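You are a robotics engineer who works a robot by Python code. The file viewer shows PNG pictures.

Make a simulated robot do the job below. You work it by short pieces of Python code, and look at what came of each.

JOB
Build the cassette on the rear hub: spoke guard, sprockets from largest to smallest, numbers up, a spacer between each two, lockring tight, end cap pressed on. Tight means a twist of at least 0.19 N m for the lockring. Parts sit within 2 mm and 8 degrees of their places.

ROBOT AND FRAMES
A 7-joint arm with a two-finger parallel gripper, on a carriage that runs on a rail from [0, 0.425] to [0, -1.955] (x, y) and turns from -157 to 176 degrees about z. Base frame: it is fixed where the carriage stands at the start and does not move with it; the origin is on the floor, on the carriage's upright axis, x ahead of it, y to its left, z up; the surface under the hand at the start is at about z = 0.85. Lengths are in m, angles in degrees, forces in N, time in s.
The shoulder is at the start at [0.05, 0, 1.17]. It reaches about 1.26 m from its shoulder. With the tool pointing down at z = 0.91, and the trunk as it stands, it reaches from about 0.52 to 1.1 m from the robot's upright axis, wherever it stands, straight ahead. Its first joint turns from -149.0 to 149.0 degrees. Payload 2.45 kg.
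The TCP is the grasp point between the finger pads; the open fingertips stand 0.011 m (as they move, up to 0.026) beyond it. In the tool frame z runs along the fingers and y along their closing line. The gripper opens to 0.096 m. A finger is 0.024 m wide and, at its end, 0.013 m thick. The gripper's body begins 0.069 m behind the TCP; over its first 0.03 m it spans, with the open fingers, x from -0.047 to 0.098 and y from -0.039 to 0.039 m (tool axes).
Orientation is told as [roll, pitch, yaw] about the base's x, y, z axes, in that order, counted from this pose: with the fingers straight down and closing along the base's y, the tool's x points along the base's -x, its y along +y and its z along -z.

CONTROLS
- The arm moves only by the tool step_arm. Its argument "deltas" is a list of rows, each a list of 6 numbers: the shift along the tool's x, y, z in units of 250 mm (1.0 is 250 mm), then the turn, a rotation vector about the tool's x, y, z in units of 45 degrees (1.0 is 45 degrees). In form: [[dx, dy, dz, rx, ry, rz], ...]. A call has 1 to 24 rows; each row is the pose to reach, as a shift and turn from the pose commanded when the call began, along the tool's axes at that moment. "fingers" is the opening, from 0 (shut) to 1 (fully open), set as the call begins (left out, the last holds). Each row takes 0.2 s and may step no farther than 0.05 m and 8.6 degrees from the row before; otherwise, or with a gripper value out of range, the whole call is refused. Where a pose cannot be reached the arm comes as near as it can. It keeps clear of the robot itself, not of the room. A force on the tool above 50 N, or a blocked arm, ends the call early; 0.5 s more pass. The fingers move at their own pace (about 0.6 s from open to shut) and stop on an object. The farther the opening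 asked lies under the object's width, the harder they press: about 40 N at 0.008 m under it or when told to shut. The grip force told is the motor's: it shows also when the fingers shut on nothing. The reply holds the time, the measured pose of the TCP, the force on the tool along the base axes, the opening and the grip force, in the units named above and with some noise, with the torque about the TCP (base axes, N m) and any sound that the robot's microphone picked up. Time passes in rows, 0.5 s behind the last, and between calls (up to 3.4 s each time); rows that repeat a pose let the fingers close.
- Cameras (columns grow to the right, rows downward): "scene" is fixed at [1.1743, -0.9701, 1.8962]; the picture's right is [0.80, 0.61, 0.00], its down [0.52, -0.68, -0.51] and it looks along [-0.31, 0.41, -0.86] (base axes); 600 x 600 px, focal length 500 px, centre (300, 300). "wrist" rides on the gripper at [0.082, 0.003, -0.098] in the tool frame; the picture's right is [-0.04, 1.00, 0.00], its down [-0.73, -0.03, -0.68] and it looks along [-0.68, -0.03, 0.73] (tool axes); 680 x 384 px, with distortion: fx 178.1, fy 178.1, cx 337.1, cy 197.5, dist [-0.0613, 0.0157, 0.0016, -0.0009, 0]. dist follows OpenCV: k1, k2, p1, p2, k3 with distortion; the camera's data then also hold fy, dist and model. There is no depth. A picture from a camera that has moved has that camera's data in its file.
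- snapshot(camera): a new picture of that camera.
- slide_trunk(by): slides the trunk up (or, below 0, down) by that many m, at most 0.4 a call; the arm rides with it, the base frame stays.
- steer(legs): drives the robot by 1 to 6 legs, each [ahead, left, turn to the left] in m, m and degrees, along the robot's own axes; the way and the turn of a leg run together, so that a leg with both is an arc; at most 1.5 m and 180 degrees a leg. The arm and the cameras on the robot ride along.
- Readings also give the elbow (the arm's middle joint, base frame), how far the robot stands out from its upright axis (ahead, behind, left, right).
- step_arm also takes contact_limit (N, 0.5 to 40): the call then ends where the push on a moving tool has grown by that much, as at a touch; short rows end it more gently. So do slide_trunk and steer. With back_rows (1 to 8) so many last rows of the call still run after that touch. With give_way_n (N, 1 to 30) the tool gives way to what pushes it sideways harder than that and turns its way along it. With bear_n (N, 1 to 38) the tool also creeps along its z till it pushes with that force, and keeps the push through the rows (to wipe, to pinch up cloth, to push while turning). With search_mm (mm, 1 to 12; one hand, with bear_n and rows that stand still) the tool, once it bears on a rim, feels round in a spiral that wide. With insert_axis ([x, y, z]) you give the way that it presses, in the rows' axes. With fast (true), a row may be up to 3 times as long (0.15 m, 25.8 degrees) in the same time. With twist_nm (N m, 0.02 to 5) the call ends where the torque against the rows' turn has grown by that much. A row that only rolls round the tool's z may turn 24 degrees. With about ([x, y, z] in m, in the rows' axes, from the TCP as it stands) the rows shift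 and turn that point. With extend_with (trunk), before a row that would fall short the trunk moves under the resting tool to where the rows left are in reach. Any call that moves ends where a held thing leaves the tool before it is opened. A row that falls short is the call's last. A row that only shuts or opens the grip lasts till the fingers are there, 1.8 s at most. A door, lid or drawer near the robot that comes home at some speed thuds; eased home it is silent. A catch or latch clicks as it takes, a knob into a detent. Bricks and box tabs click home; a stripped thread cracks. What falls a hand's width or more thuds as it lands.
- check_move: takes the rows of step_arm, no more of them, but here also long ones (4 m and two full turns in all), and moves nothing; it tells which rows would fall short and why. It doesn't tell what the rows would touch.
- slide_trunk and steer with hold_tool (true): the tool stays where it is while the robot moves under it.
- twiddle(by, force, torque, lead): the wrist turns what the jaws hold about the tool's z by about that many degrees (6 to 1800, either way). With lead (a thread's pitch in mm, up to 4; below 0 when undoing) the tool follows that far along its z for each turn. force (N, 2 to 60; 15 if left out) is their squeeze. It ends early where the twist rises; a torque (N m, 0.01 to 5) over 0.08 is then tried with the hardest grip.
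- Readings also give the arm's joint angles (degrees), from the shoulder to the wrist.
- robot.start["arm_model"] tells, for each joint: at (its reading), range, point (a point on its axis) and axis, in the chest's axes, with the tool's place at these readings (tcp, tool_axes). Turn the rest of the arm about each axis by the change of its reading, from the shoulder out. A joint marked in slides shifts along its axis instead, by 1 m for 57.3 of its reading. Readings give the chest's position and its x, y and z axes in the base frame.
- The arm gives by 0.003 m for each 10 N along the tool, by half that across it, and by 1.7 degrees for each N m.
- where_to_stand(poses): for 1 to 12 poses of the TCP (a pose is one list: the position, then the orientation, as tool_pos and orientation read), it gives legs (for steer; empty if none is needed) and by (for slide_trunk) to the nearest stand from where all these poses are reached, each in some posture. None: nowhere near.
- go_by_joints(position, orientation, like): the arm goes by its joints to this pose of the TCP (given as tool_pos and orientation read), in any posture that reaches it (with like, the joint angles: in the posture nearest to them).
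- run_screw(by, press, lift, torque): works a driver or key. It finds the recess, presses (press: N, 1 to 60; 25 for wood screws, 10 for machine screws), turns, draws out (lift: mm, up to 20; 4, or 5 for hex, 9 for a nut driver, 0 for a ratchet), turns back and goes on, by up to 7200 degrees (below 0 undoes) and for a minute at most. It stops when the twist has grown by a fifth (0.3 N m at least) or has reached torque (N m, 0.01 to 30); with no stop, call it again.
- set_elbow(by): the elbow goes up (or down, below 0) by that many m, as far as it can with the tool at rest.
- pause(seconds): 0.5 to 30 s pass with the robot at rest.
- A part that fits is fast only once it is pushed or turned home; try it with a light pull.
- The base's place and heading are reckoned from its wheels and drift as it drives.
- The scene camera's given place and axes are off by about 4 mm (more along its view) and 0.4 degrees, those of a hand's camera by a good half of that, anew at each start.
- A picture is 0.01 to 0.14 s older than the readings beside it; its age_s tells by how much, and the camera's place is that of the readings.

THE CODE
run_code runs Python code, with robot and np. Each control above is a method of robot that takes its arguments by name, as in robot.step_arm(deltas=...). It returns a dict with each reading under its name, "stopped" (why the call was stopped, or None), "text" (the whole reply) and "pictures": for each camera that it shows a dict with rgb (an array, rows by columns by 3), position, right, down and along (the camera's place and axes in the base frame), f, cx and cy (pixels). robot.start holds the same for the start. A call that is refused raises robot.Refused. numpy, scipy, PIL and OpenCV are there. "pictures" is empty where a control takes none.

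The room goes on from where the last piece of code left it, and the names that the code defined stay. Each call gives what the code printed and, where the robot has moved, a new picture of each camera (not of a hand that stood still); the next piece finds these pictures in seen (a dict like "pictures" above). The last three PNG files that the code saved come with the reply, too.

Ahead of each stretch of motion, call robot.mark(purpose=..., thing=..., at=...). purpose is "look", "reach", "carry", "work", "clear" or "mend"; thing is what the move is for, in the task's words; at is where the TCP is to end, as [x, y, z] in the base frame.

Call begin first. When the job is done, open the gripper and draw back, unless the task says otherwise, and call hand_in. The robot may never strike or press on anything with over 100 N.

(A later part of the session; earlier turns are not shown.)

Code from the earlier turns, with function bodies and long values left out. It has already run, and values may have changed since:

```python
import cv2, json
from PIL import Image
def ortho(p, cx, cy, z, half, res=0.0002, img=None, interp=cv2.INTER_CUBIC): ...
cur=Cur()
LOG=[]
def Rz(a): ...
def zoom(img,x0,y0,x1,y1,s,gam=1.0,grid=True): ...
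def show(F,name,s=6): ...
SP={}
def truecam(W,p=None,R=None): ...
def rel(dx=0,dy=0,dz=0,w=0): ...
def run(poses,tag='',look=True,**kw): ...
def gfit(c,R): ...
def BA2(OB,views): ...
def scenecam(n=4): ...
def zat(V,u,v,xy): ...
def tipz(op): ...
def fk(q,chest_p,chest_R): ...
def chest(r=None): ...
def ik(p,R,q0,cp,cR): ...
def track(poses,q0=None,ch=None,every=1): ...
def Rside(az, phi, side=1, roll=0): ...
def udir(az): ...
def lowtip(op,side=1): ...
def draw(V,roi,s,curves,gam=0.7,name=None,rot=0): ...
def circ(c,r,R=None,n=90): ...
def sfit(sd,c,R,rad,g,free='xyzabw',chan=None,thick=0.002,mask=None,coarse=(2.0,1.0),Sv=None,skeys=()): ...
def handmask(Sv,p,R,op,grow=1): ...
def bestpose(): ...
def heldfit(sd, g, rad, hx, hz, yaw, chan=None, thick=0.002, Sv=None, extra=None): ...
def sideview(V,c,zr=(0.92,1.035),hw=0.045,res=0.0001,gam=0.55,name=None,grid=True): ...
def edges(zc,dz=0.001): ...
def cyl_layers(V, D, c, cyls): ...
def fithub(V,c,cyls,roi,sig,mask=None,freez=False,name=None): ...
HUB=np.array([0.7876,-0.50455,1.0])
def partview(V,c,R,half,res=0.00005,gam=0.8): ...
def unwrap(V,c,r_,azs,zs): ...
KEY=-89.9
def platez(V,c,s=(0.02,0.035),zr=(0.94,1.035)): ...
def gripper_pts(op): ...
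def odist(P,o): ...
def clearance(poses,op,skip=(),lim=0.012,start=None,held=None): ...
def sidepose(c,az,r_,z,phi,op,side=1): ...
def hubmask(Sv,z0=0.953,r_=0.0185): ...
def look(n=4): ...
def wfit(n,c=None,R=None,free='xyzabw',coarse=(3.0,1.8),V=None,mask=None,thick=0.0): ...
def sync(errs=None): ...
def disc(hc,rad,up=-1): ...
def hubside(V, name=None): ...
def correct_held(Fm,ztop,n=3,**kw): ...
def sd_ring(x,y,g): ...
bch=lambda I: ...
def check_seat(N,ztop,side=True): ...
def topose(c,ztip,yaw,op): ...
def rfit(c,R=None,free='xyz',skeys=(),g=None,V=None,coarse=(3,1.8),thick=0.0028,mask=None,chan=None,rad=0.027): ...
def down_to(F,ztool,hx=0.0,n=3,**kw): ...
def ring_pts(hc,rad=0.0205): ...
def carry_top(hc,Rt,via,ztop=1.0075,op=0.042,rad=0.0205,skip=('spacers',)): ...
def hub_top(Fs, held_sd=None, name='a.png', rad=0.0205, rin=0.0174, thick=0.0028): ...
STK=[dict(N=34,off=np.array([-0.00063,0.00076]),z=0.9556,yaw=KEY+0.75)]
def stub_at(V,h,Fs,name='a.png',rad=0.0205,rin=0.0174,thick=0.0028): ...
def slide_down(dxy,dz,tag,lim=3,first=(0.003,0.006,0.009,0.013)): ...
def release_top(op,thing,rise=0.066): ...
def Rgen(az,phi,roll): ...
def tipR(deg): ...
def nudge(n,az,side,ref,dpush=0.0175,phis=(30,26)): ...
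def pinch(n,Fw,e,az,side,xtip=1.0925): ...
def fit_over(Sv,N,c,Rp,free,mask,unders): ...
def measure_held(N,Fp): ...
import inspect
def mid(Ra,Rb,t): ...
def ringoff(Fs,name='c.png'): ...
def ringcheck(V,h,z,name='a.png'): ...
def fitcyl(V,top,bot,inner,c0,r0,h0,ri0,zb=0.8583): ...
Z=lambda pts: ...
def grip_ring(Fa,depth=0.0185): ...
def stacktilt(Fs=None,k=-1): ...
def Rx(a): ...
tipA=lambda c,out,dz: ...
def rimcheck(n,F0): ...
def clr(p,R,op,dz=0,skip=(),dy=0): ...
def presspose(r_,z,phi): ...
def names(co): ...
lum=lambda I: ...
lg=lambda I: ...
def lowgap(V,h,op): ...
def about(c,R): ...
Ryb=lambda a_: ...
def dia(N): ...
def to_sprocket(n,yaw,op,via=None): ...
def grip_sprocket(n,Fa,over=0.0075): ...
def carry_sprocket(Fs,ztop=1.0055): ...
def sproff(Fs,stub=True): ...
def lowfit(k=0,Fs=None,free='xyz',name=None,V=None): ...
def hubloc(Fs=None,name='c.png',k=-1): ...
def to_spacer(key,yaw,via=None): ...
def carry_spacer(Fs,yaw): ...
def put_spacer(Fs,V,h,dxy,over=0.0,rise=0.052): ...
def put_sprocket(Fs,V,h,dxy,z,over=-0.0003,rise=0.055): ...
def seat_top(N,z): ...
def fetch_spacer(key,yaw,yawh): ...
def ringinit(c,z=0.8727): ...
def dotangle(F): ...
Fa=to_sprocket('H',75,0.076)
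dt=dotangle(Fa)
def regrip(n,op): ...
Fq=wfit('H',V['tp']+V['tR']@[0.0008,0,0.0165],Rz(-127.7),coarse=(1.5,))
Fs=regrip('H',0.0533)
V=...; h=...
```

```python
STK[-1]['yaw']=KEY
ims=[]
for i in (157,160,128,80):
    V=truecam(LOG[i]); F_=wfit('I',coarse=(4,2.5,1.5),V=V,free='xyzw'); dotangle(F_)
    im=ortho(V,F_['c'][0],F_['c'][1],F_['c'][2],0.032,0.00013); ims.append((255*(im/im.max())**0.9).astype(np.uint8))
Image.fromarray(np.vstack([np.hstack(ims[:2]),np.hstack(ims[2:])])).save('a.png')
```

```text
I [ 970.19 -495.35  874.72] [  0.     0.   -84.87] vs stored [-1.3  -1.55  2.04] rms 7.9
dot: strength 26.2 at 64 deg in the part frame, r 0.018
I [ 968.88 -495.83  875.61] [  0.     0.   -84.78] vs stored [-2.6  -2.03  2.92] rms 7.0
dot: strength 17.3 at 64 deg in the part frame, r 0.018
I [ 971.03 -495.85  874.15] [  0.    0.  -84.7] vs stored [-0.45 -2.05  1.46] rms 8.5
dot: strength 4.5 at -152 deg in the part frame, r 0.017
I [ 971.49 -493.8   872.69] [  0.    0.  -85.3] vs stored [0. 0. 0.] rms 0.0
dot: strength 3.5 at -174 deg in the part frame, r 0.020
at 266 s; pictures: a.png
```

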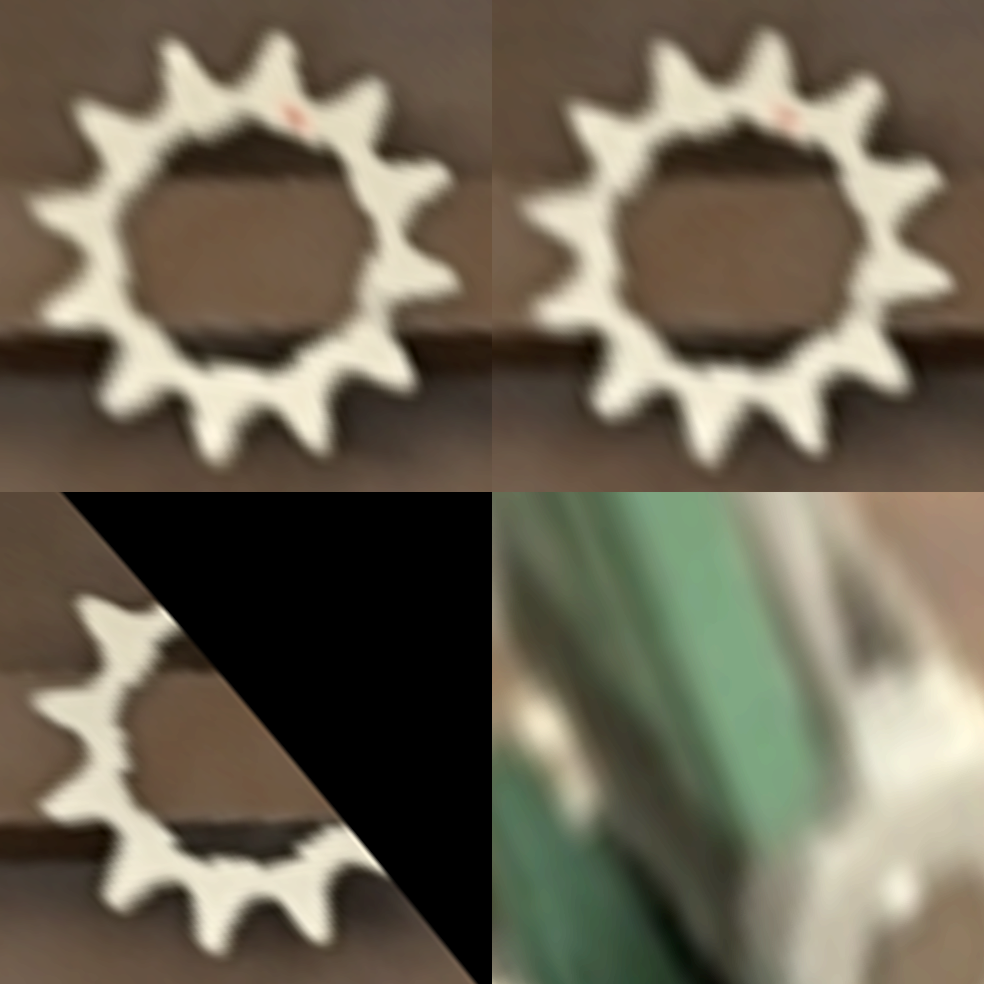

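```python
SP['I']['yaw']=-24.85
Fs=fetch_spacer('n4',95,97)
if Fs: V,h,d=ringoff(Fs)
```

```text
clearance: {'finger-spacers': (np.float64(14.0), 11)}
12 rows
every row is in reach
[161] to spacer n4 t=269.2 pos=[0.7423, -0.835, 0.9118] ori=[0.0, -0.4, 94.9] F=[-0.7, -0.1, -0.2] M=[-0.02, 0.05, 0.01] open=0.0534 grip=0.0 stopped=None
    cmd [ 744.2 -834.2  912.2] [ 0.  0. 95.] cam-pose [ 742.  -835.   912.6] [-0.03 -0.28 95.08]
 [ 743.17 -835.45  872.61] [0. 0. 0.] rms 2.60 {'ro': 20.5, 'ri': 17.4}
   in hand [ 0.78 -1.06 40.  ]
[162] down round part t=270.2 pos=[0.7458, -0.8362, 0.8889] ori=[-0.1, -0.3, 95.1] F=[0.3, 0.2, 0.2] M=[0.02, 0.0, 0.01] open=0.0534 grip=0.1 stopped=None
    cmd [ 745.3 -834.9  890.7] [ 0.  0. 95.] cam-pose [ 746.3 -836.   890.5] [ 0.01 -0.22 95.  ]
 [ 744.41 -835.46  872.5 ] [ 0.32 -0.06 -0.  ] rms 2.88 {'ro': 20.5, 'ri': 17.4}
   in hand [-0.61  1.83 18.01]
[163] grip t=271.0 pos=[0.7458, -0.8362, 0.889] ori=[-0.1, -0.3, 95.1] F=[0.7, -0.3, 0.3] M=[0.02, 0.01, -0.01] open=0.0419 grip=23.6 stopped=None
    ['mean force: [-0.27, 0.05, 0.37]']
    cmd [ 745.3 -834.9  890.7] [ 0.  0. 95.] cam-pose [ 746.3 -836.   890.6] [ 0.01 -0.22 95.  ]
 [ 746.01 -835.    872.08] [ 0.94 -0.51 -0.  ] rms 2.84 {'ro': 20.5, 'ri': 17.4}
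   in hand [-0.93  0.18 18.54]
clearance: {'held-hub': (np.float64(3.0), 14), 'finger-hub': (np.float64(3.3), 14), 'finger-stack8': (np.float64(9.2), 14), 'finger-board3': (np.float64(9.7), 0), 'held-axle': (np.float64(10.1), 10)}
[164] spacer over hub t=274.5 pos=[0.7884, -0.5074, 1.0223] ori=[0.2, 0.1, 96.9] F=[0.2, 0.8, 0.4] M=[0.02, 0.0, 0.0] open=0.0419 grip=23.6 stopped=None
    cmd [ 787.9 -505.4 1022. ] [ 0.  0. 97.] cam-pose [ 787.  -506.5 1021.3] [ 0.27  0.13 96.84]
stack in view [-0.71 -1.01 -0.65] yaw -0.14 rms 8.3
34 err [-0.73 -0.9   0.53] [  0.    0.  -89.8] rms 8.0
ring - hub [-0.28 -0.15  2.82]
at 274 s; pictures: scene, wrist, b.png, a.png, c.png
```

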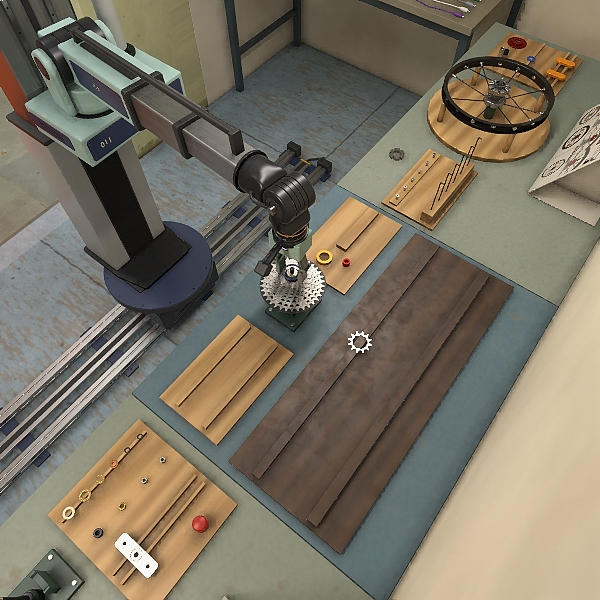

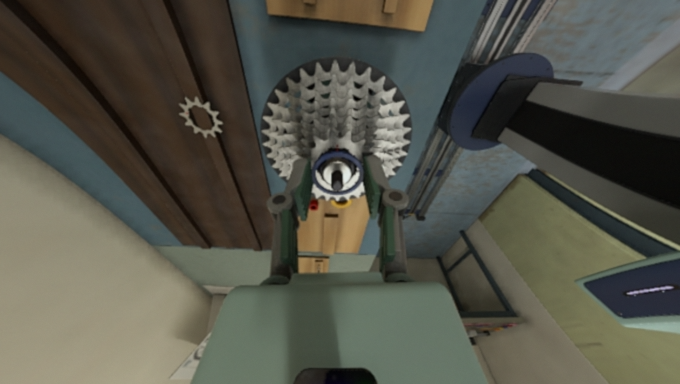

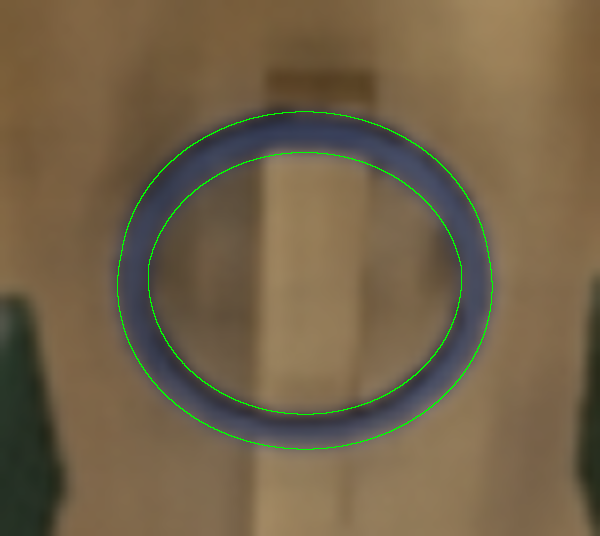

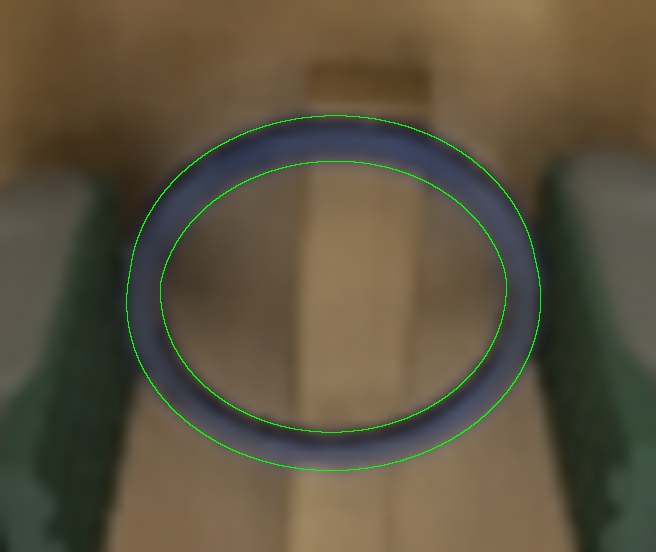

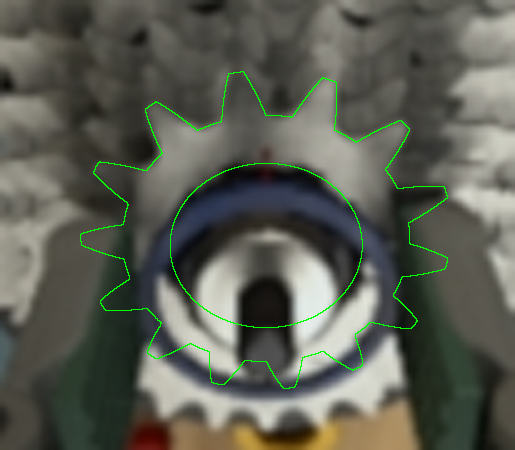

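```python
gap=lowgap(V,h,0.041); print('gap',gap)
r=slide_down(np.array([0.0003,0.0]),gap+0.002,'spacer down',lim=4.5,first=(0.003,0.006,0.009))
V,h,d=ringoff(Fs); print('gap',lowgap(V,h,0.041))
draw(V,(295,130,380,220),10,[(circ(V['tp']+V['tR']@Fs['hc'],0.0205,V['tR']@Fs['hR']),(0,255,0))],gam=0.5,name='b.png')
if np.linalg.norm(d[:2])<0.0008 and d[2]<-0.006:
    release_top(0.051,'spacer',rise=0.042)
    V,h=hubloc(); ringcheck(V,h,STK[-1]['z']+0.0026)
```

```text
gap 0.008469339072828541
[165] spacer down t=275.5 pos=[0.7888, -0.5074, 1.0115] ori=[0.2, 0.1, 96.9] F=[-0.5, -2.2, 1.0] M=[0.01, -0.01, 0.04] open=0.0419 grip=23.8 stopped=None
    cmd [ 788.2 -505.4 1011.6] [ 0.  0. 97.] cam-pose [ 788.8 -506.2 1011.7] [ 0.24  0.13 96.78]
stack in view [ 0.93 -0.49 -0.7 ] yaw -0.66 rms 8.2
34 err [ 0.55 -1.02  1.16] [  0.    0.  -89.8] rms 7.7
   (top fit off; using the 34T)
ring - hub [ 0.31  0.23 -7.99]
gap -0.0023261689940211605
[166] release t=276.3 pos=[0.7877, -0.5059, 1.0098] ori=[0.2, 0.1, 96.9] F=[-0.1, 0.5, -0.8] M=[-0.01, 0.02, -0.01] open=0.0508 grip=0.0 stopped=None
    ['mean force: [-0.03, -0.37, 0.71]']
    cmd [ 788.2 -505.4 1011.6] [ 0.  0. 97.] cam-pose [ 788.3 -506.9 1009.4] [ 0.2   0.17 96.89]
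[167] rise t=277.5 pos=[0.7871, -0.5062, 1.0519] ori=[0.2, 0.1, 96.9] F=[0.4, 0.3, -0.4] M=[-0.02, -0.02, 0.0] open=0.0508 grip=0.1 stopped=None
    cmd [ 788.2 -505.4 1053.6] [ 0.  0. 97.] cam-pose [ 788.4 -505.9 1053. ] [ 0.17  0.12 96.86]
stack in view [ 0.17 -0.93 -1.31] yaw 0.14 rms 9.3
34 err [ 0.47 -1.42  0.7 ] [  0.    0.  -89.8] rms 8.0
   (top fit off; using the 34T)
at 278 s; pictures: scene, wrist, b.png, c.png, a.png
```

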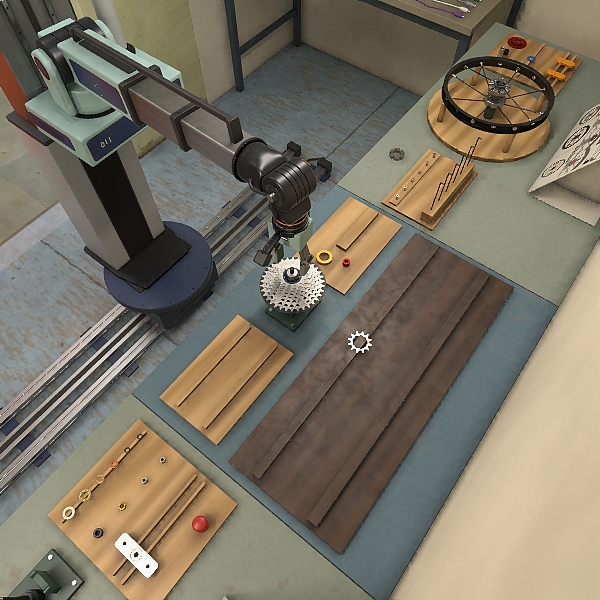

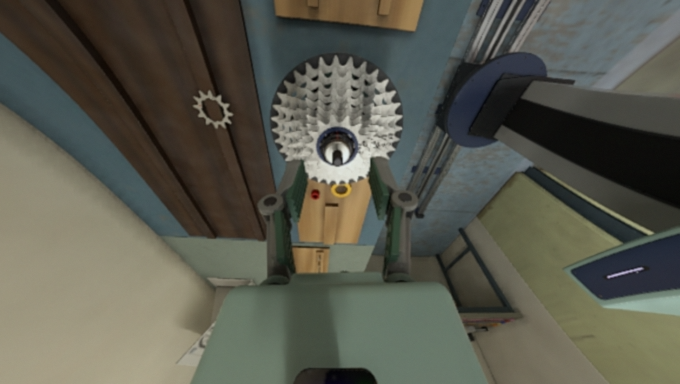

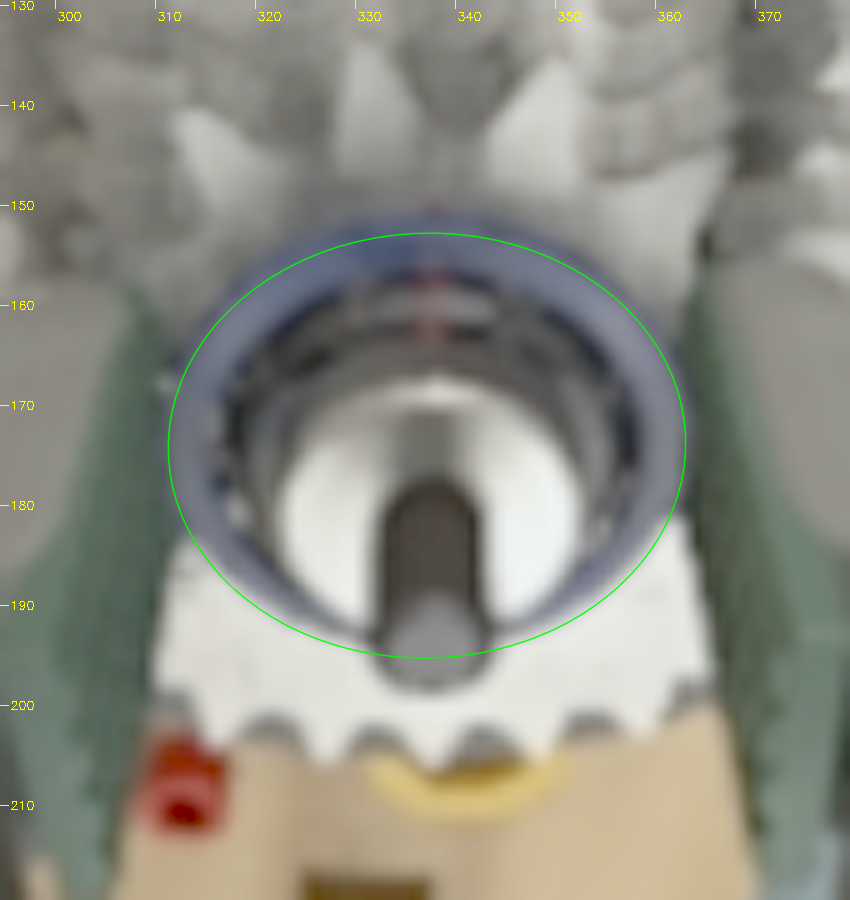

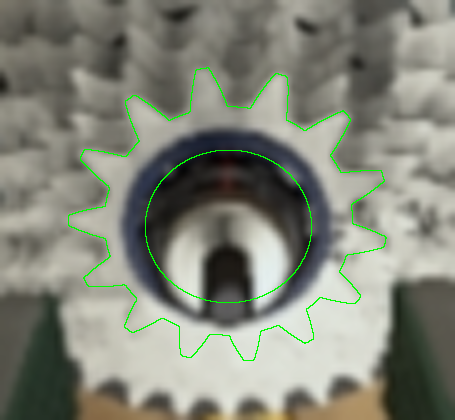

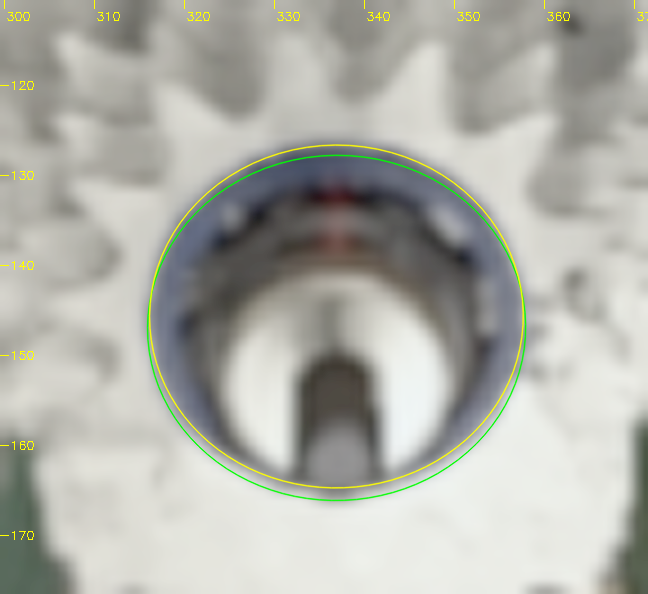

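```python
exec(inspect.getsource(grip_sprocket).replace("dia(N)-0.007","dia(N)-0.009").replace("r['grip_force']<15","r['grip_force']<12"))
Fa=to_sprocket('I',100,0.068)
dt=dotangle(Fa)
V=truecam(cur.W); Image.fromarray(zoom(V['rgb'],295,120,380,195,11,0.8)).save('b.png')
Fs=grip_sprocket('I',Fa,over=0.0066) if Fa and Fa['rms']<10.5 and abs(dt[1]-4.5)<6 else None
Image.fromarray(zoom(cur.W['rgb'],450,230,680,384,6,0.6)).save('c.png')
```

```text
clearance: {'finger-I': (np.float64(14.6), 8), 'finger-axle': (np.float64(14.6), 2)}
9 rows
every row is in reach
[168] above 12T t=279.8 pos=[0.9725, -0.4948, 0.9076] ori=[0.4, -0.1, 99.7] F=[0.4, 0.2, -0.4] M=[0.02, 0.0, 0.01] open=0.0677 grip=0.1 stopped=None
    cmd [ 971.5 -493.8  907.3] [  0.   0. 100.] cam-pose [ 971.2 -494.9  907.8] [ 0.36 -0.13 99.67]
I [ 972.18 -495.66  872.78] [  0.21   0.36 -24.94] vs stored [ 0.69 -1.86  0.1 ] rms 11.0
in hand [ 0.946  -1.0287 34.9819]
dot: strength 23.7 at 4 deg in the part frame, r 0.018
at 280 s; pictures: scene, wrist, a.png, b.png, c.png
```

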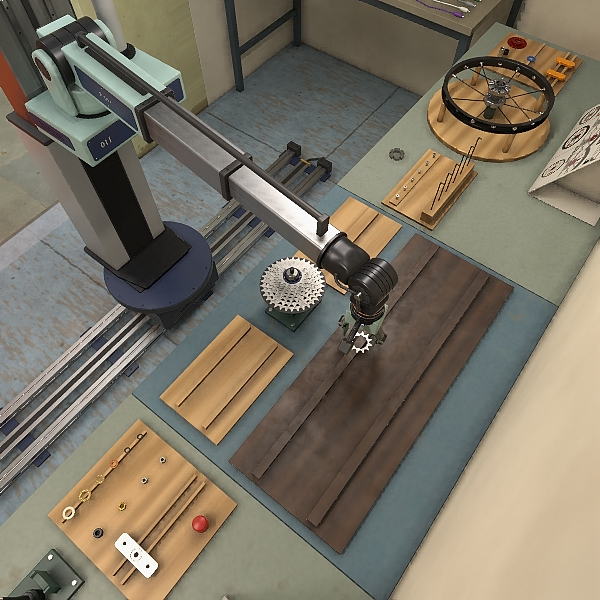

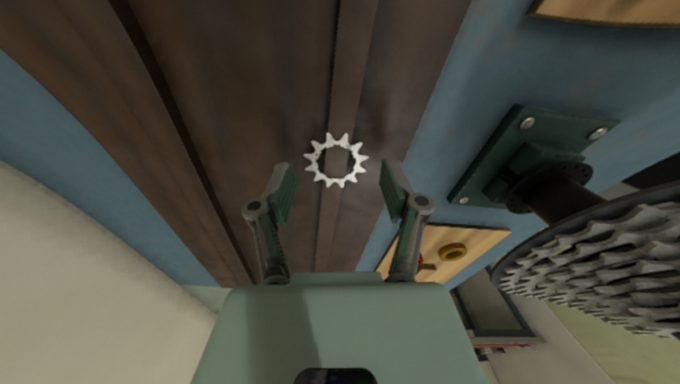

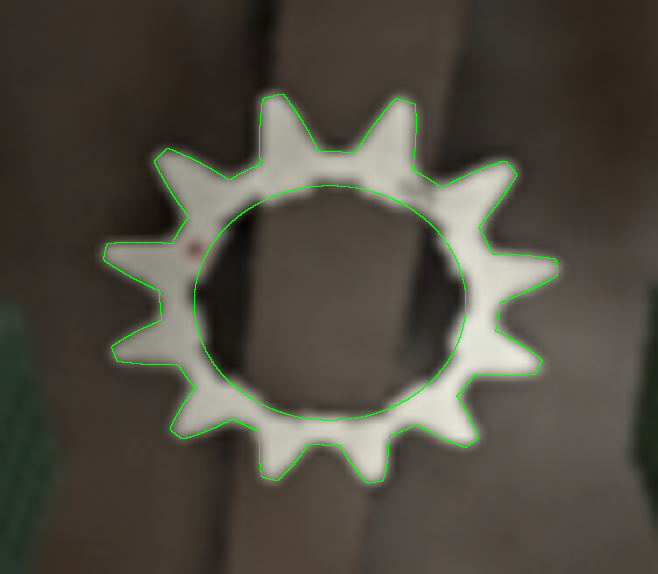

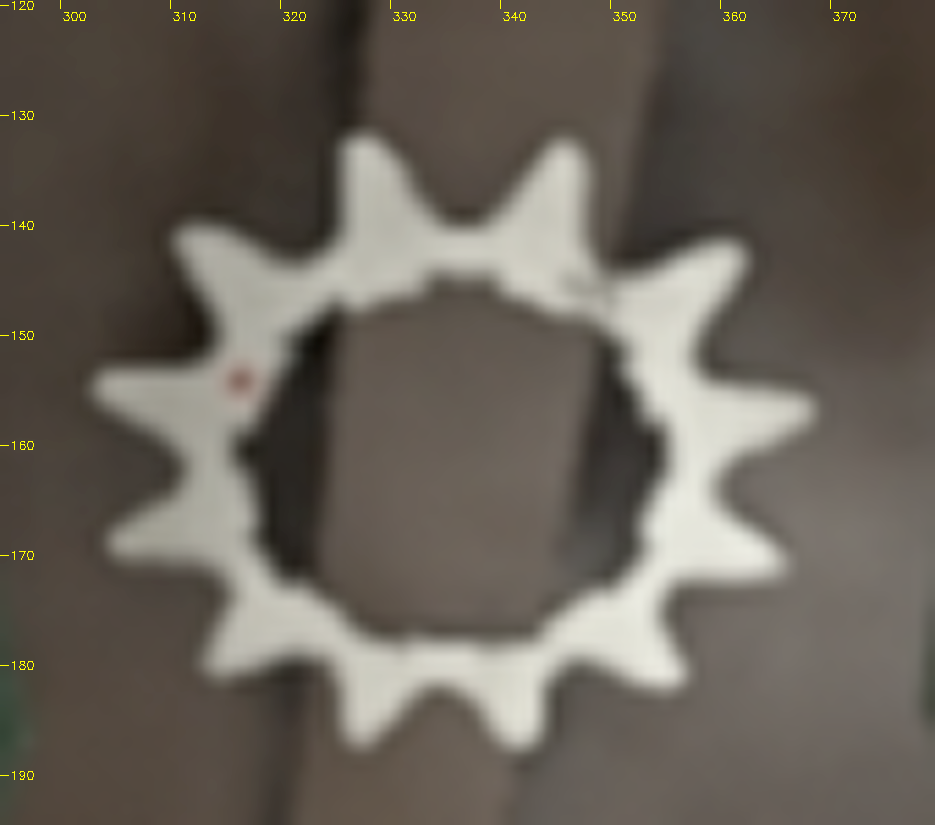

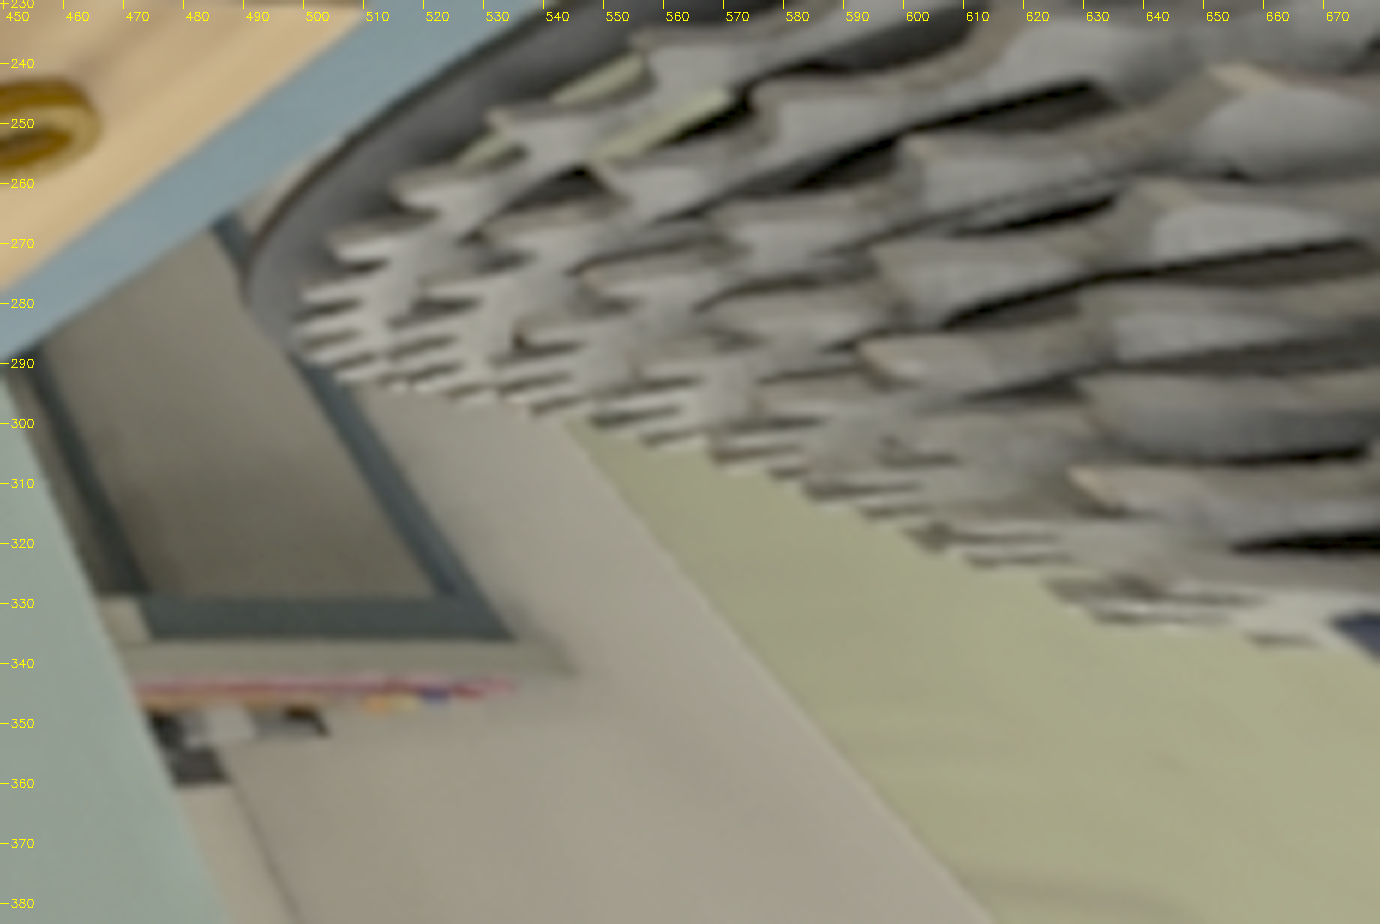

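```python
Fs=grip_sprocket('I',Fa,over=0.0066)
if Fs:
    r=carry_sprocket(Fs)
    V,h,d=sproff(Fs)
```

```text
[169] down round part t=280.7 pos=[0.9745, -0.4962, 0.8904] ori=[0.4, -0.2, 100.2] F=[0.6, -0.3, -0.1] M=[-0.02, -0.01, 0.0] open=0.0677 grip=0.1 stopped=None
    cmd [ 972.7 -494.6  889.7] [  0.   0. 100.] cam-pose [ 973.6 -495.5  888.9] [  0.29  -0.07 100.24]
I [ 973.41 -496.55  872.2 ] [  0.12   0.2  -24.88] vs stored [ 1.92 -2.75 -0.49] rms 10.3
in hand [ 0.9854  0.2466 16.6908] want z 17.350624275748945
[170] grip t=282.0 pos=[0.9744, -0.4962, 0.8909] ori=[0.4, -0.1, 100.3] F=[0.3, -0.8, 2.9] M=[-0.01, 0.01, -0.02] open=0.0553 grip=39.5 stopped=None
    ['mean force: [-0.24, -0.16, 1.25]']
    cmd [ 972.7 -494.6  889.7] [  0.   0. 100.] cam-pose [ 973.3 -495.6  889.3] [  0.26  -0.07 100.23]
I [ 973.29 -496.78  872.41] [  0.15  -0.26 -24.85] vs stored [ 1.8  -2.98 -0.28] rms 10.3
in hand [ 1.1388  0.1716 16.8758]
clearance: {'held-railN': (np.float64(2.7), 0), 'finger-hub': (np.float64(10.0), 14), 'finger-board': (np.float64(10.5), 0), 'held-hub': (np.float64(10.6), 14), 'finger-stack8': (np.float64(11.5), 14)}
yaw 35.18260945319874 15 rows
every row is in reach
[171] 12T over hub t=285.4 pos=[0.7879, -0.5058, 1.0221] ori=[0.2, 0.0, 35.2] F=[0.7, -0.9, -0.1] M=[0.01, 0.02, 0.02] open=0.0553 grip=39.0 stopped=None
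    cmd [ 788.6 -504.  1022.4] [ 0.    0.   35.18] cam-pose [ 787.3 -504.4 1023.4] [ 0.23 -0.01 35.25]
stack in view [-2.19 -4.31  7.67] yaw 5.90 rms 9.2
34 err [-0.66  0.36  1.79] [  0.    0.  -89.8] rms 7.0
   (top fit off; using the 34T)
held moved by [ 0.45  0.38 -0.43] ori [  3.69   0.41 -89.91] rms 10.4
sprocket - hub [-0.72 -0.66  4.74] yaw err 0.07
at 285 s; pictures: scene, wrist, c.png, a.png, b.png
```

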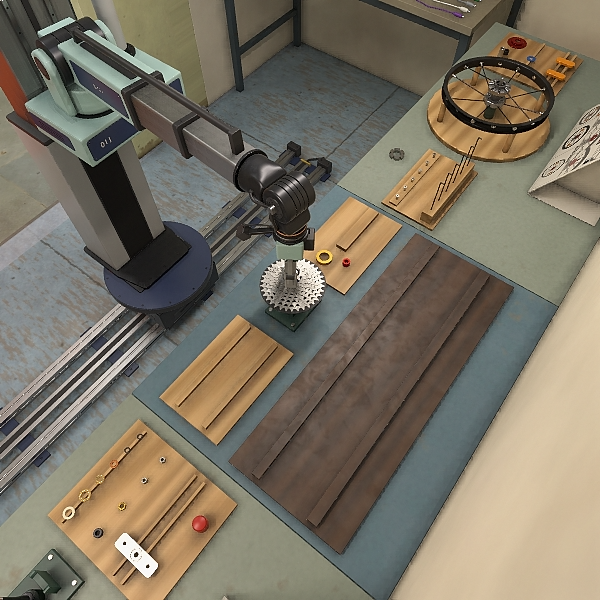

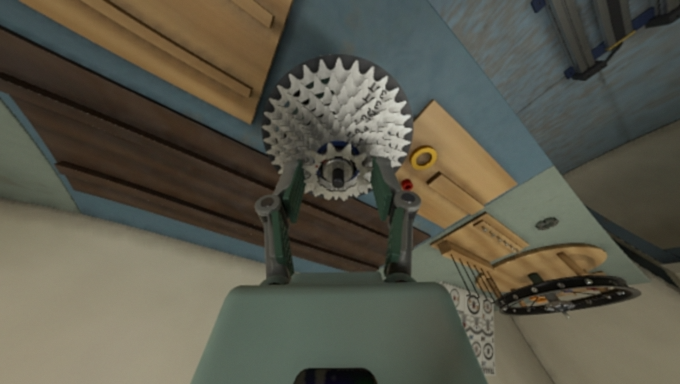

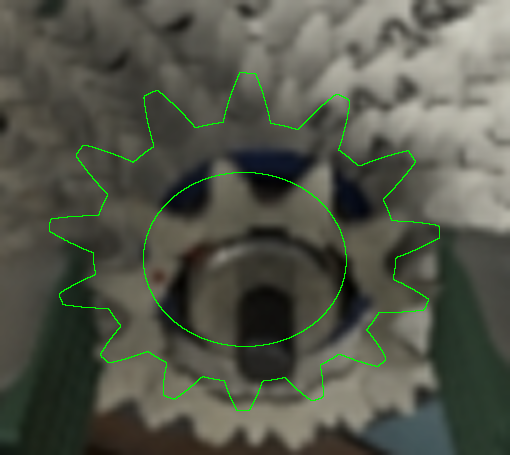

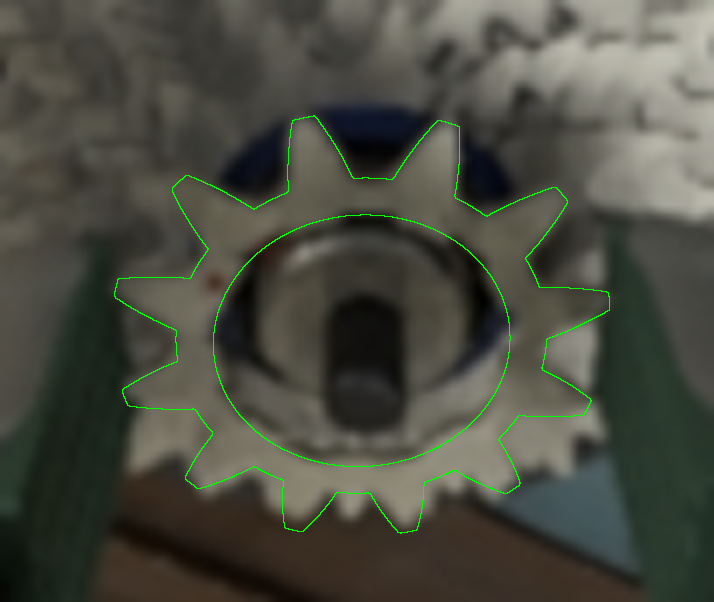

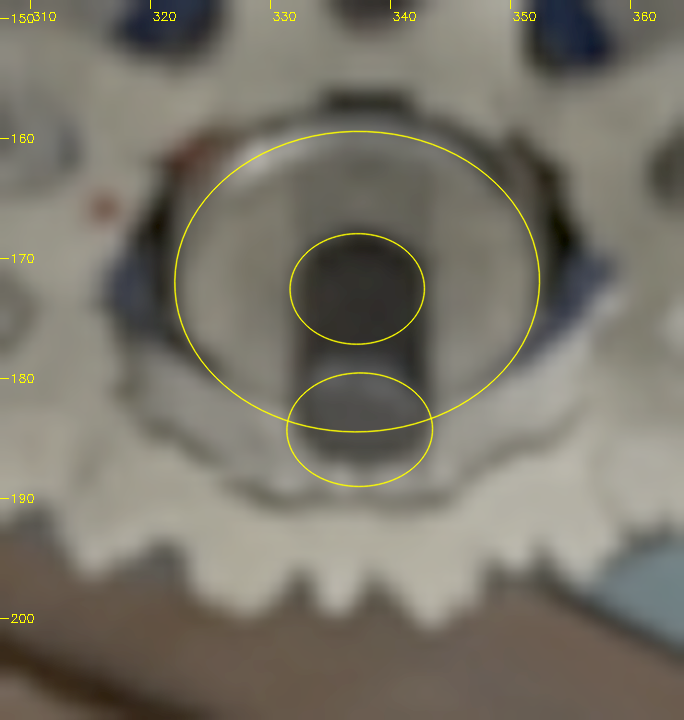

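```python
def hubloc(Fs=None,name=None,k=-1):
    V=truecam(cur.W); return V,HUB+lowfit(0,Fs,'xyz')
gap=lowgap(V,h,Fs['op']); print('gap',gap)
r=slide_down(np.array([0.0007,0.0003]),gap+0.0025,'12T down',lim=5,first=(0.003,0.007,0.010))
V,h,d=sproff(Fs); print('gap',lowgap(V,h,Fs['op']))
```

```text
gap 0.010731608912560198
[172] 12T down t=287.1 pos=[0.7885, -0.5064, 1.0127] ori=[0.2, 0.0, 35.2] F=[-0.3, 0.7, 0.2] M=[0.04, 0.02, 0.01] open=0.0553 grip=39.1 stopped=stopped in row 4: the force on the tool changed by as much as was asked; the commanded pose now lies on the row's line, as far along as the tool got
    cmd [ 789.3 -503.7 1012.7] [ 0.    0.   35.18] cam-pose [ 788.  -505.6 1012.1] [ 0.12  0.08 35.16]
34 err [-0.93 -1.76  0.57] [  0.    0.  -89.8] rms 7.6
held moved by [0.05 0.21 0.21] ori [  2.16   1.13 -89.6 ] rms 9.0
sprocket - hub [ 0.3   0.18 -5.36] yaw err -0.02
gap 0.000699841795873235
at 287 s; pictures: scene, wrist, a.png, b.png
```

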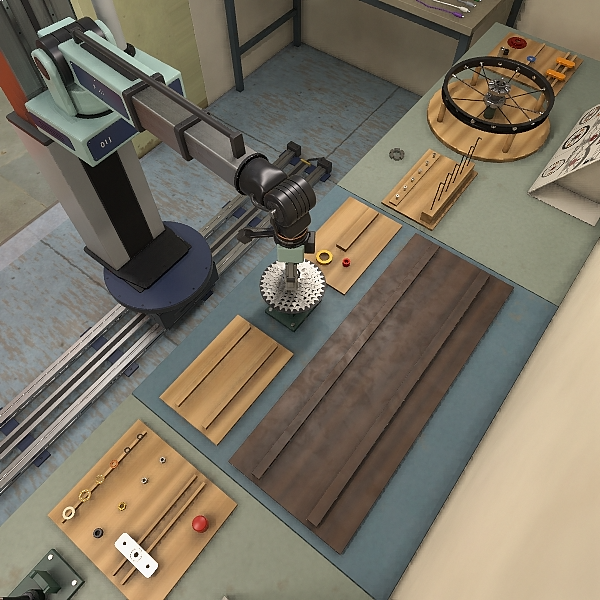

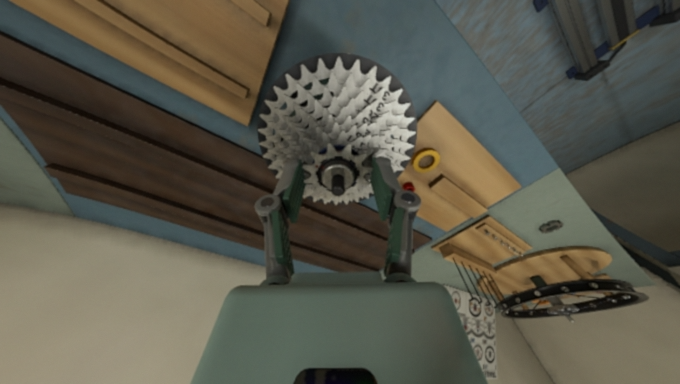

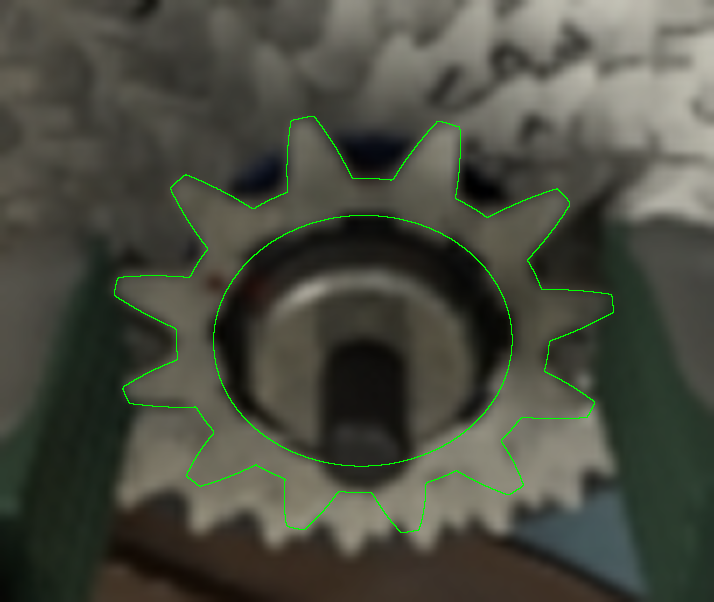

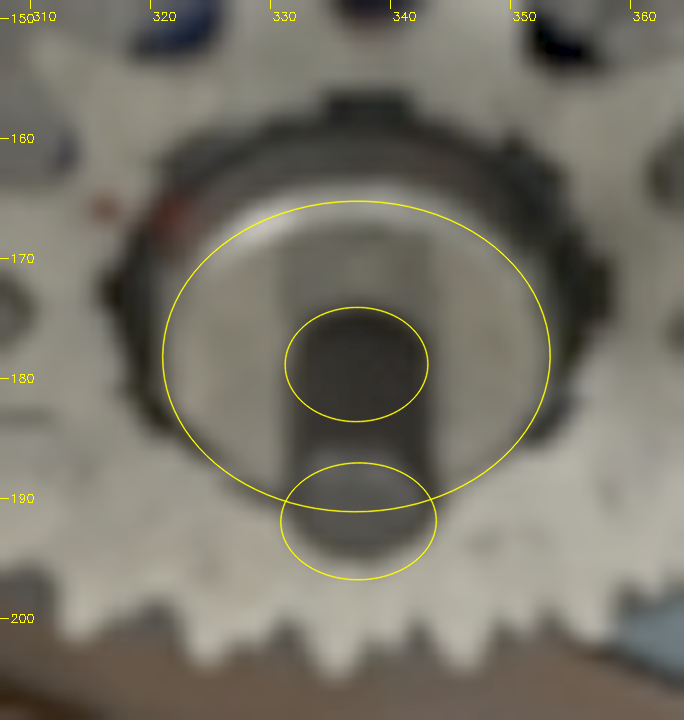

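```python
r=run([(cur.p-[0,0,z_],cur.R) for z_ in (0.001,0.002,0.003,0.0036)],'12T down',contact_limit=8)
V,h,d=sproff(Fs); print('gap',lowgap(V,h,Fs['op']))
```

```text
[173] 12T down t=288.7 pos=[0.7887, -0.5062, 1.0128] ori=[0.2, 0.0, 35.2] F=[-1.7, -1.0, 1.4] M=[-0.02, 0.01, 0.01] open=0.0553 grip=39.4 stopped=stopped in row 4: the force on the tool changed by as much as was asked; the commanded pose now lies on the row's line, as far along as the tool got
    cmd [ 789.3 -503.7 1012.7] [ 0.    0.   35.18] cam-pose [ 788.4 -505.5 1012.2] [ 0.09  0.15 35.15]
34 err [-0.86 -1.81  0.55] [  0.    0.  -89.8] rms 7.4
held moved by [ 0.3   0.3  -0.23] ori [  2.32   1.09 -89.82] rms 8.9
sprocket - hub [ 0.55  0.37 -5.24] yaw err -0.04
gap 0.000814913069472234
at 289 s; pictures: scene, wrist, a.png, b.png
```

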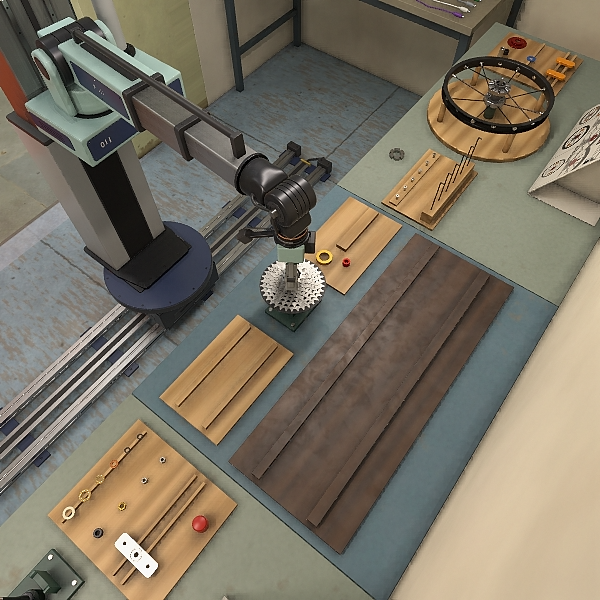

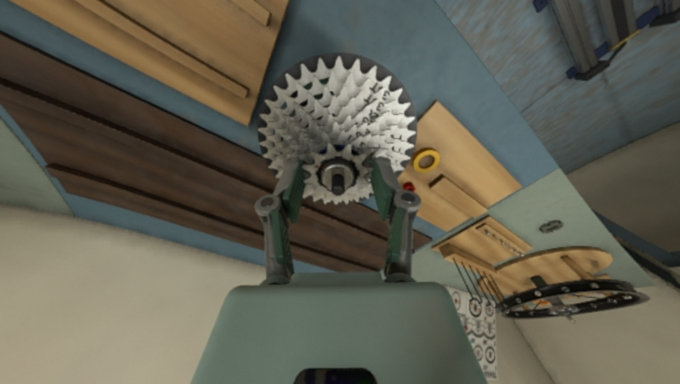

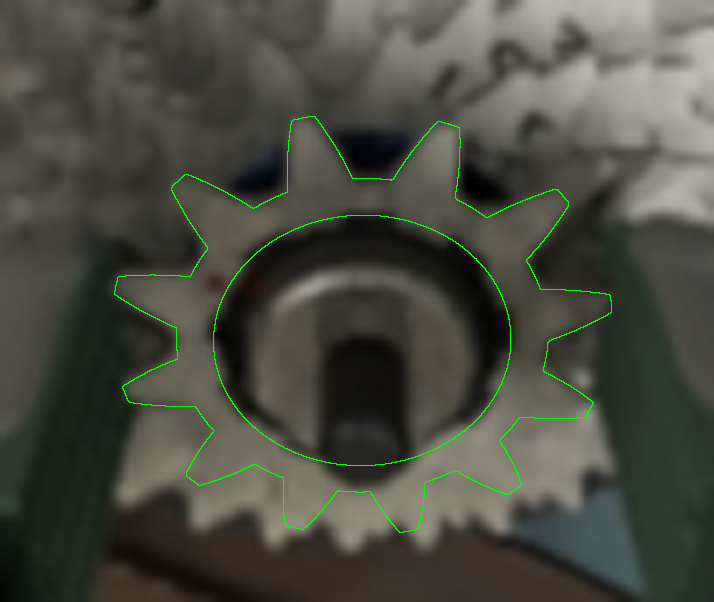

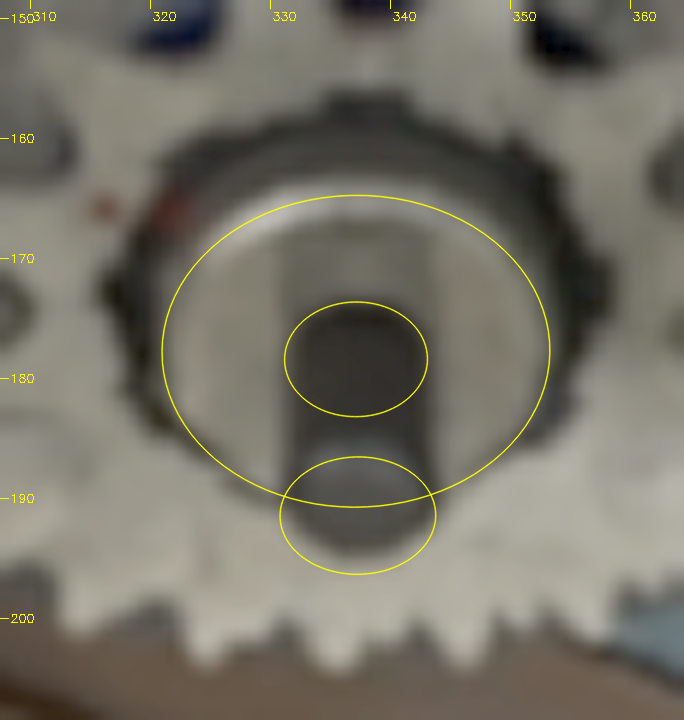

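```python
c_=V['tp']+V['tR']@Fs['hc']
im=ortho(V,h[0],h[1],c_[2],0.03,0.00007); im=(255*(im/255.)**0.6).astype(np.uint8).copy(); n_=im.shape[0]//2
a_=np.radians(KEY+4.5); cv2.line(im,(n_,n_),(int(n_-400*np.sin(a_)),int(n_-400*np.cos(a_))),(0,255,0),1); cv2.circle(im,(n_,n_),int(0.0166/0.00007),(255,255,0),1); Image.fromarray(im).save('c.png')
p0=cur.p+[-0.0008,-0.0004,0]
r=run([(p0+[0,0,0.0007],cur.R)]+[(p0-[0,0,z_],cur.R) for z_ in (0.0005,0.002,0.003,0.0036)],'12T down',contact_limit=7)
V,h,d=sproff(Fs); print('gap',lowgap(V,h,Fs['op']))
```

```text
[174] 12T down t=289.9 pos=[0.7882, -0.5042, 1.0091] ori=[0.2, -0.1, 35.2] F=[0.2, 0.1, 3.7] M=[-0.06, 0.0, -0.02] open=0.0553 grip=39.5 stopped=None
    cmd [ 788.5 -504.1 1009.1] [ 0.    0.   35.18] cam-pose [ 787.6 -503.6 1009.7] [ 0.13  0.02 35.15]
34 err [-0.55  0.71  1.15] [  0.    0.  -89.8] rms 8.1
held moved by [ 0.41  0.35 -0.41] ori [  1.18   1.19 -89.54] rms 7.3
sprocket - hub [-0.5  -0.23 -8.37] yaw err -0.03
gap -0.002305893510234247
at 290 s; pictures: scene, wrist, c.png, a.png, b.png
```

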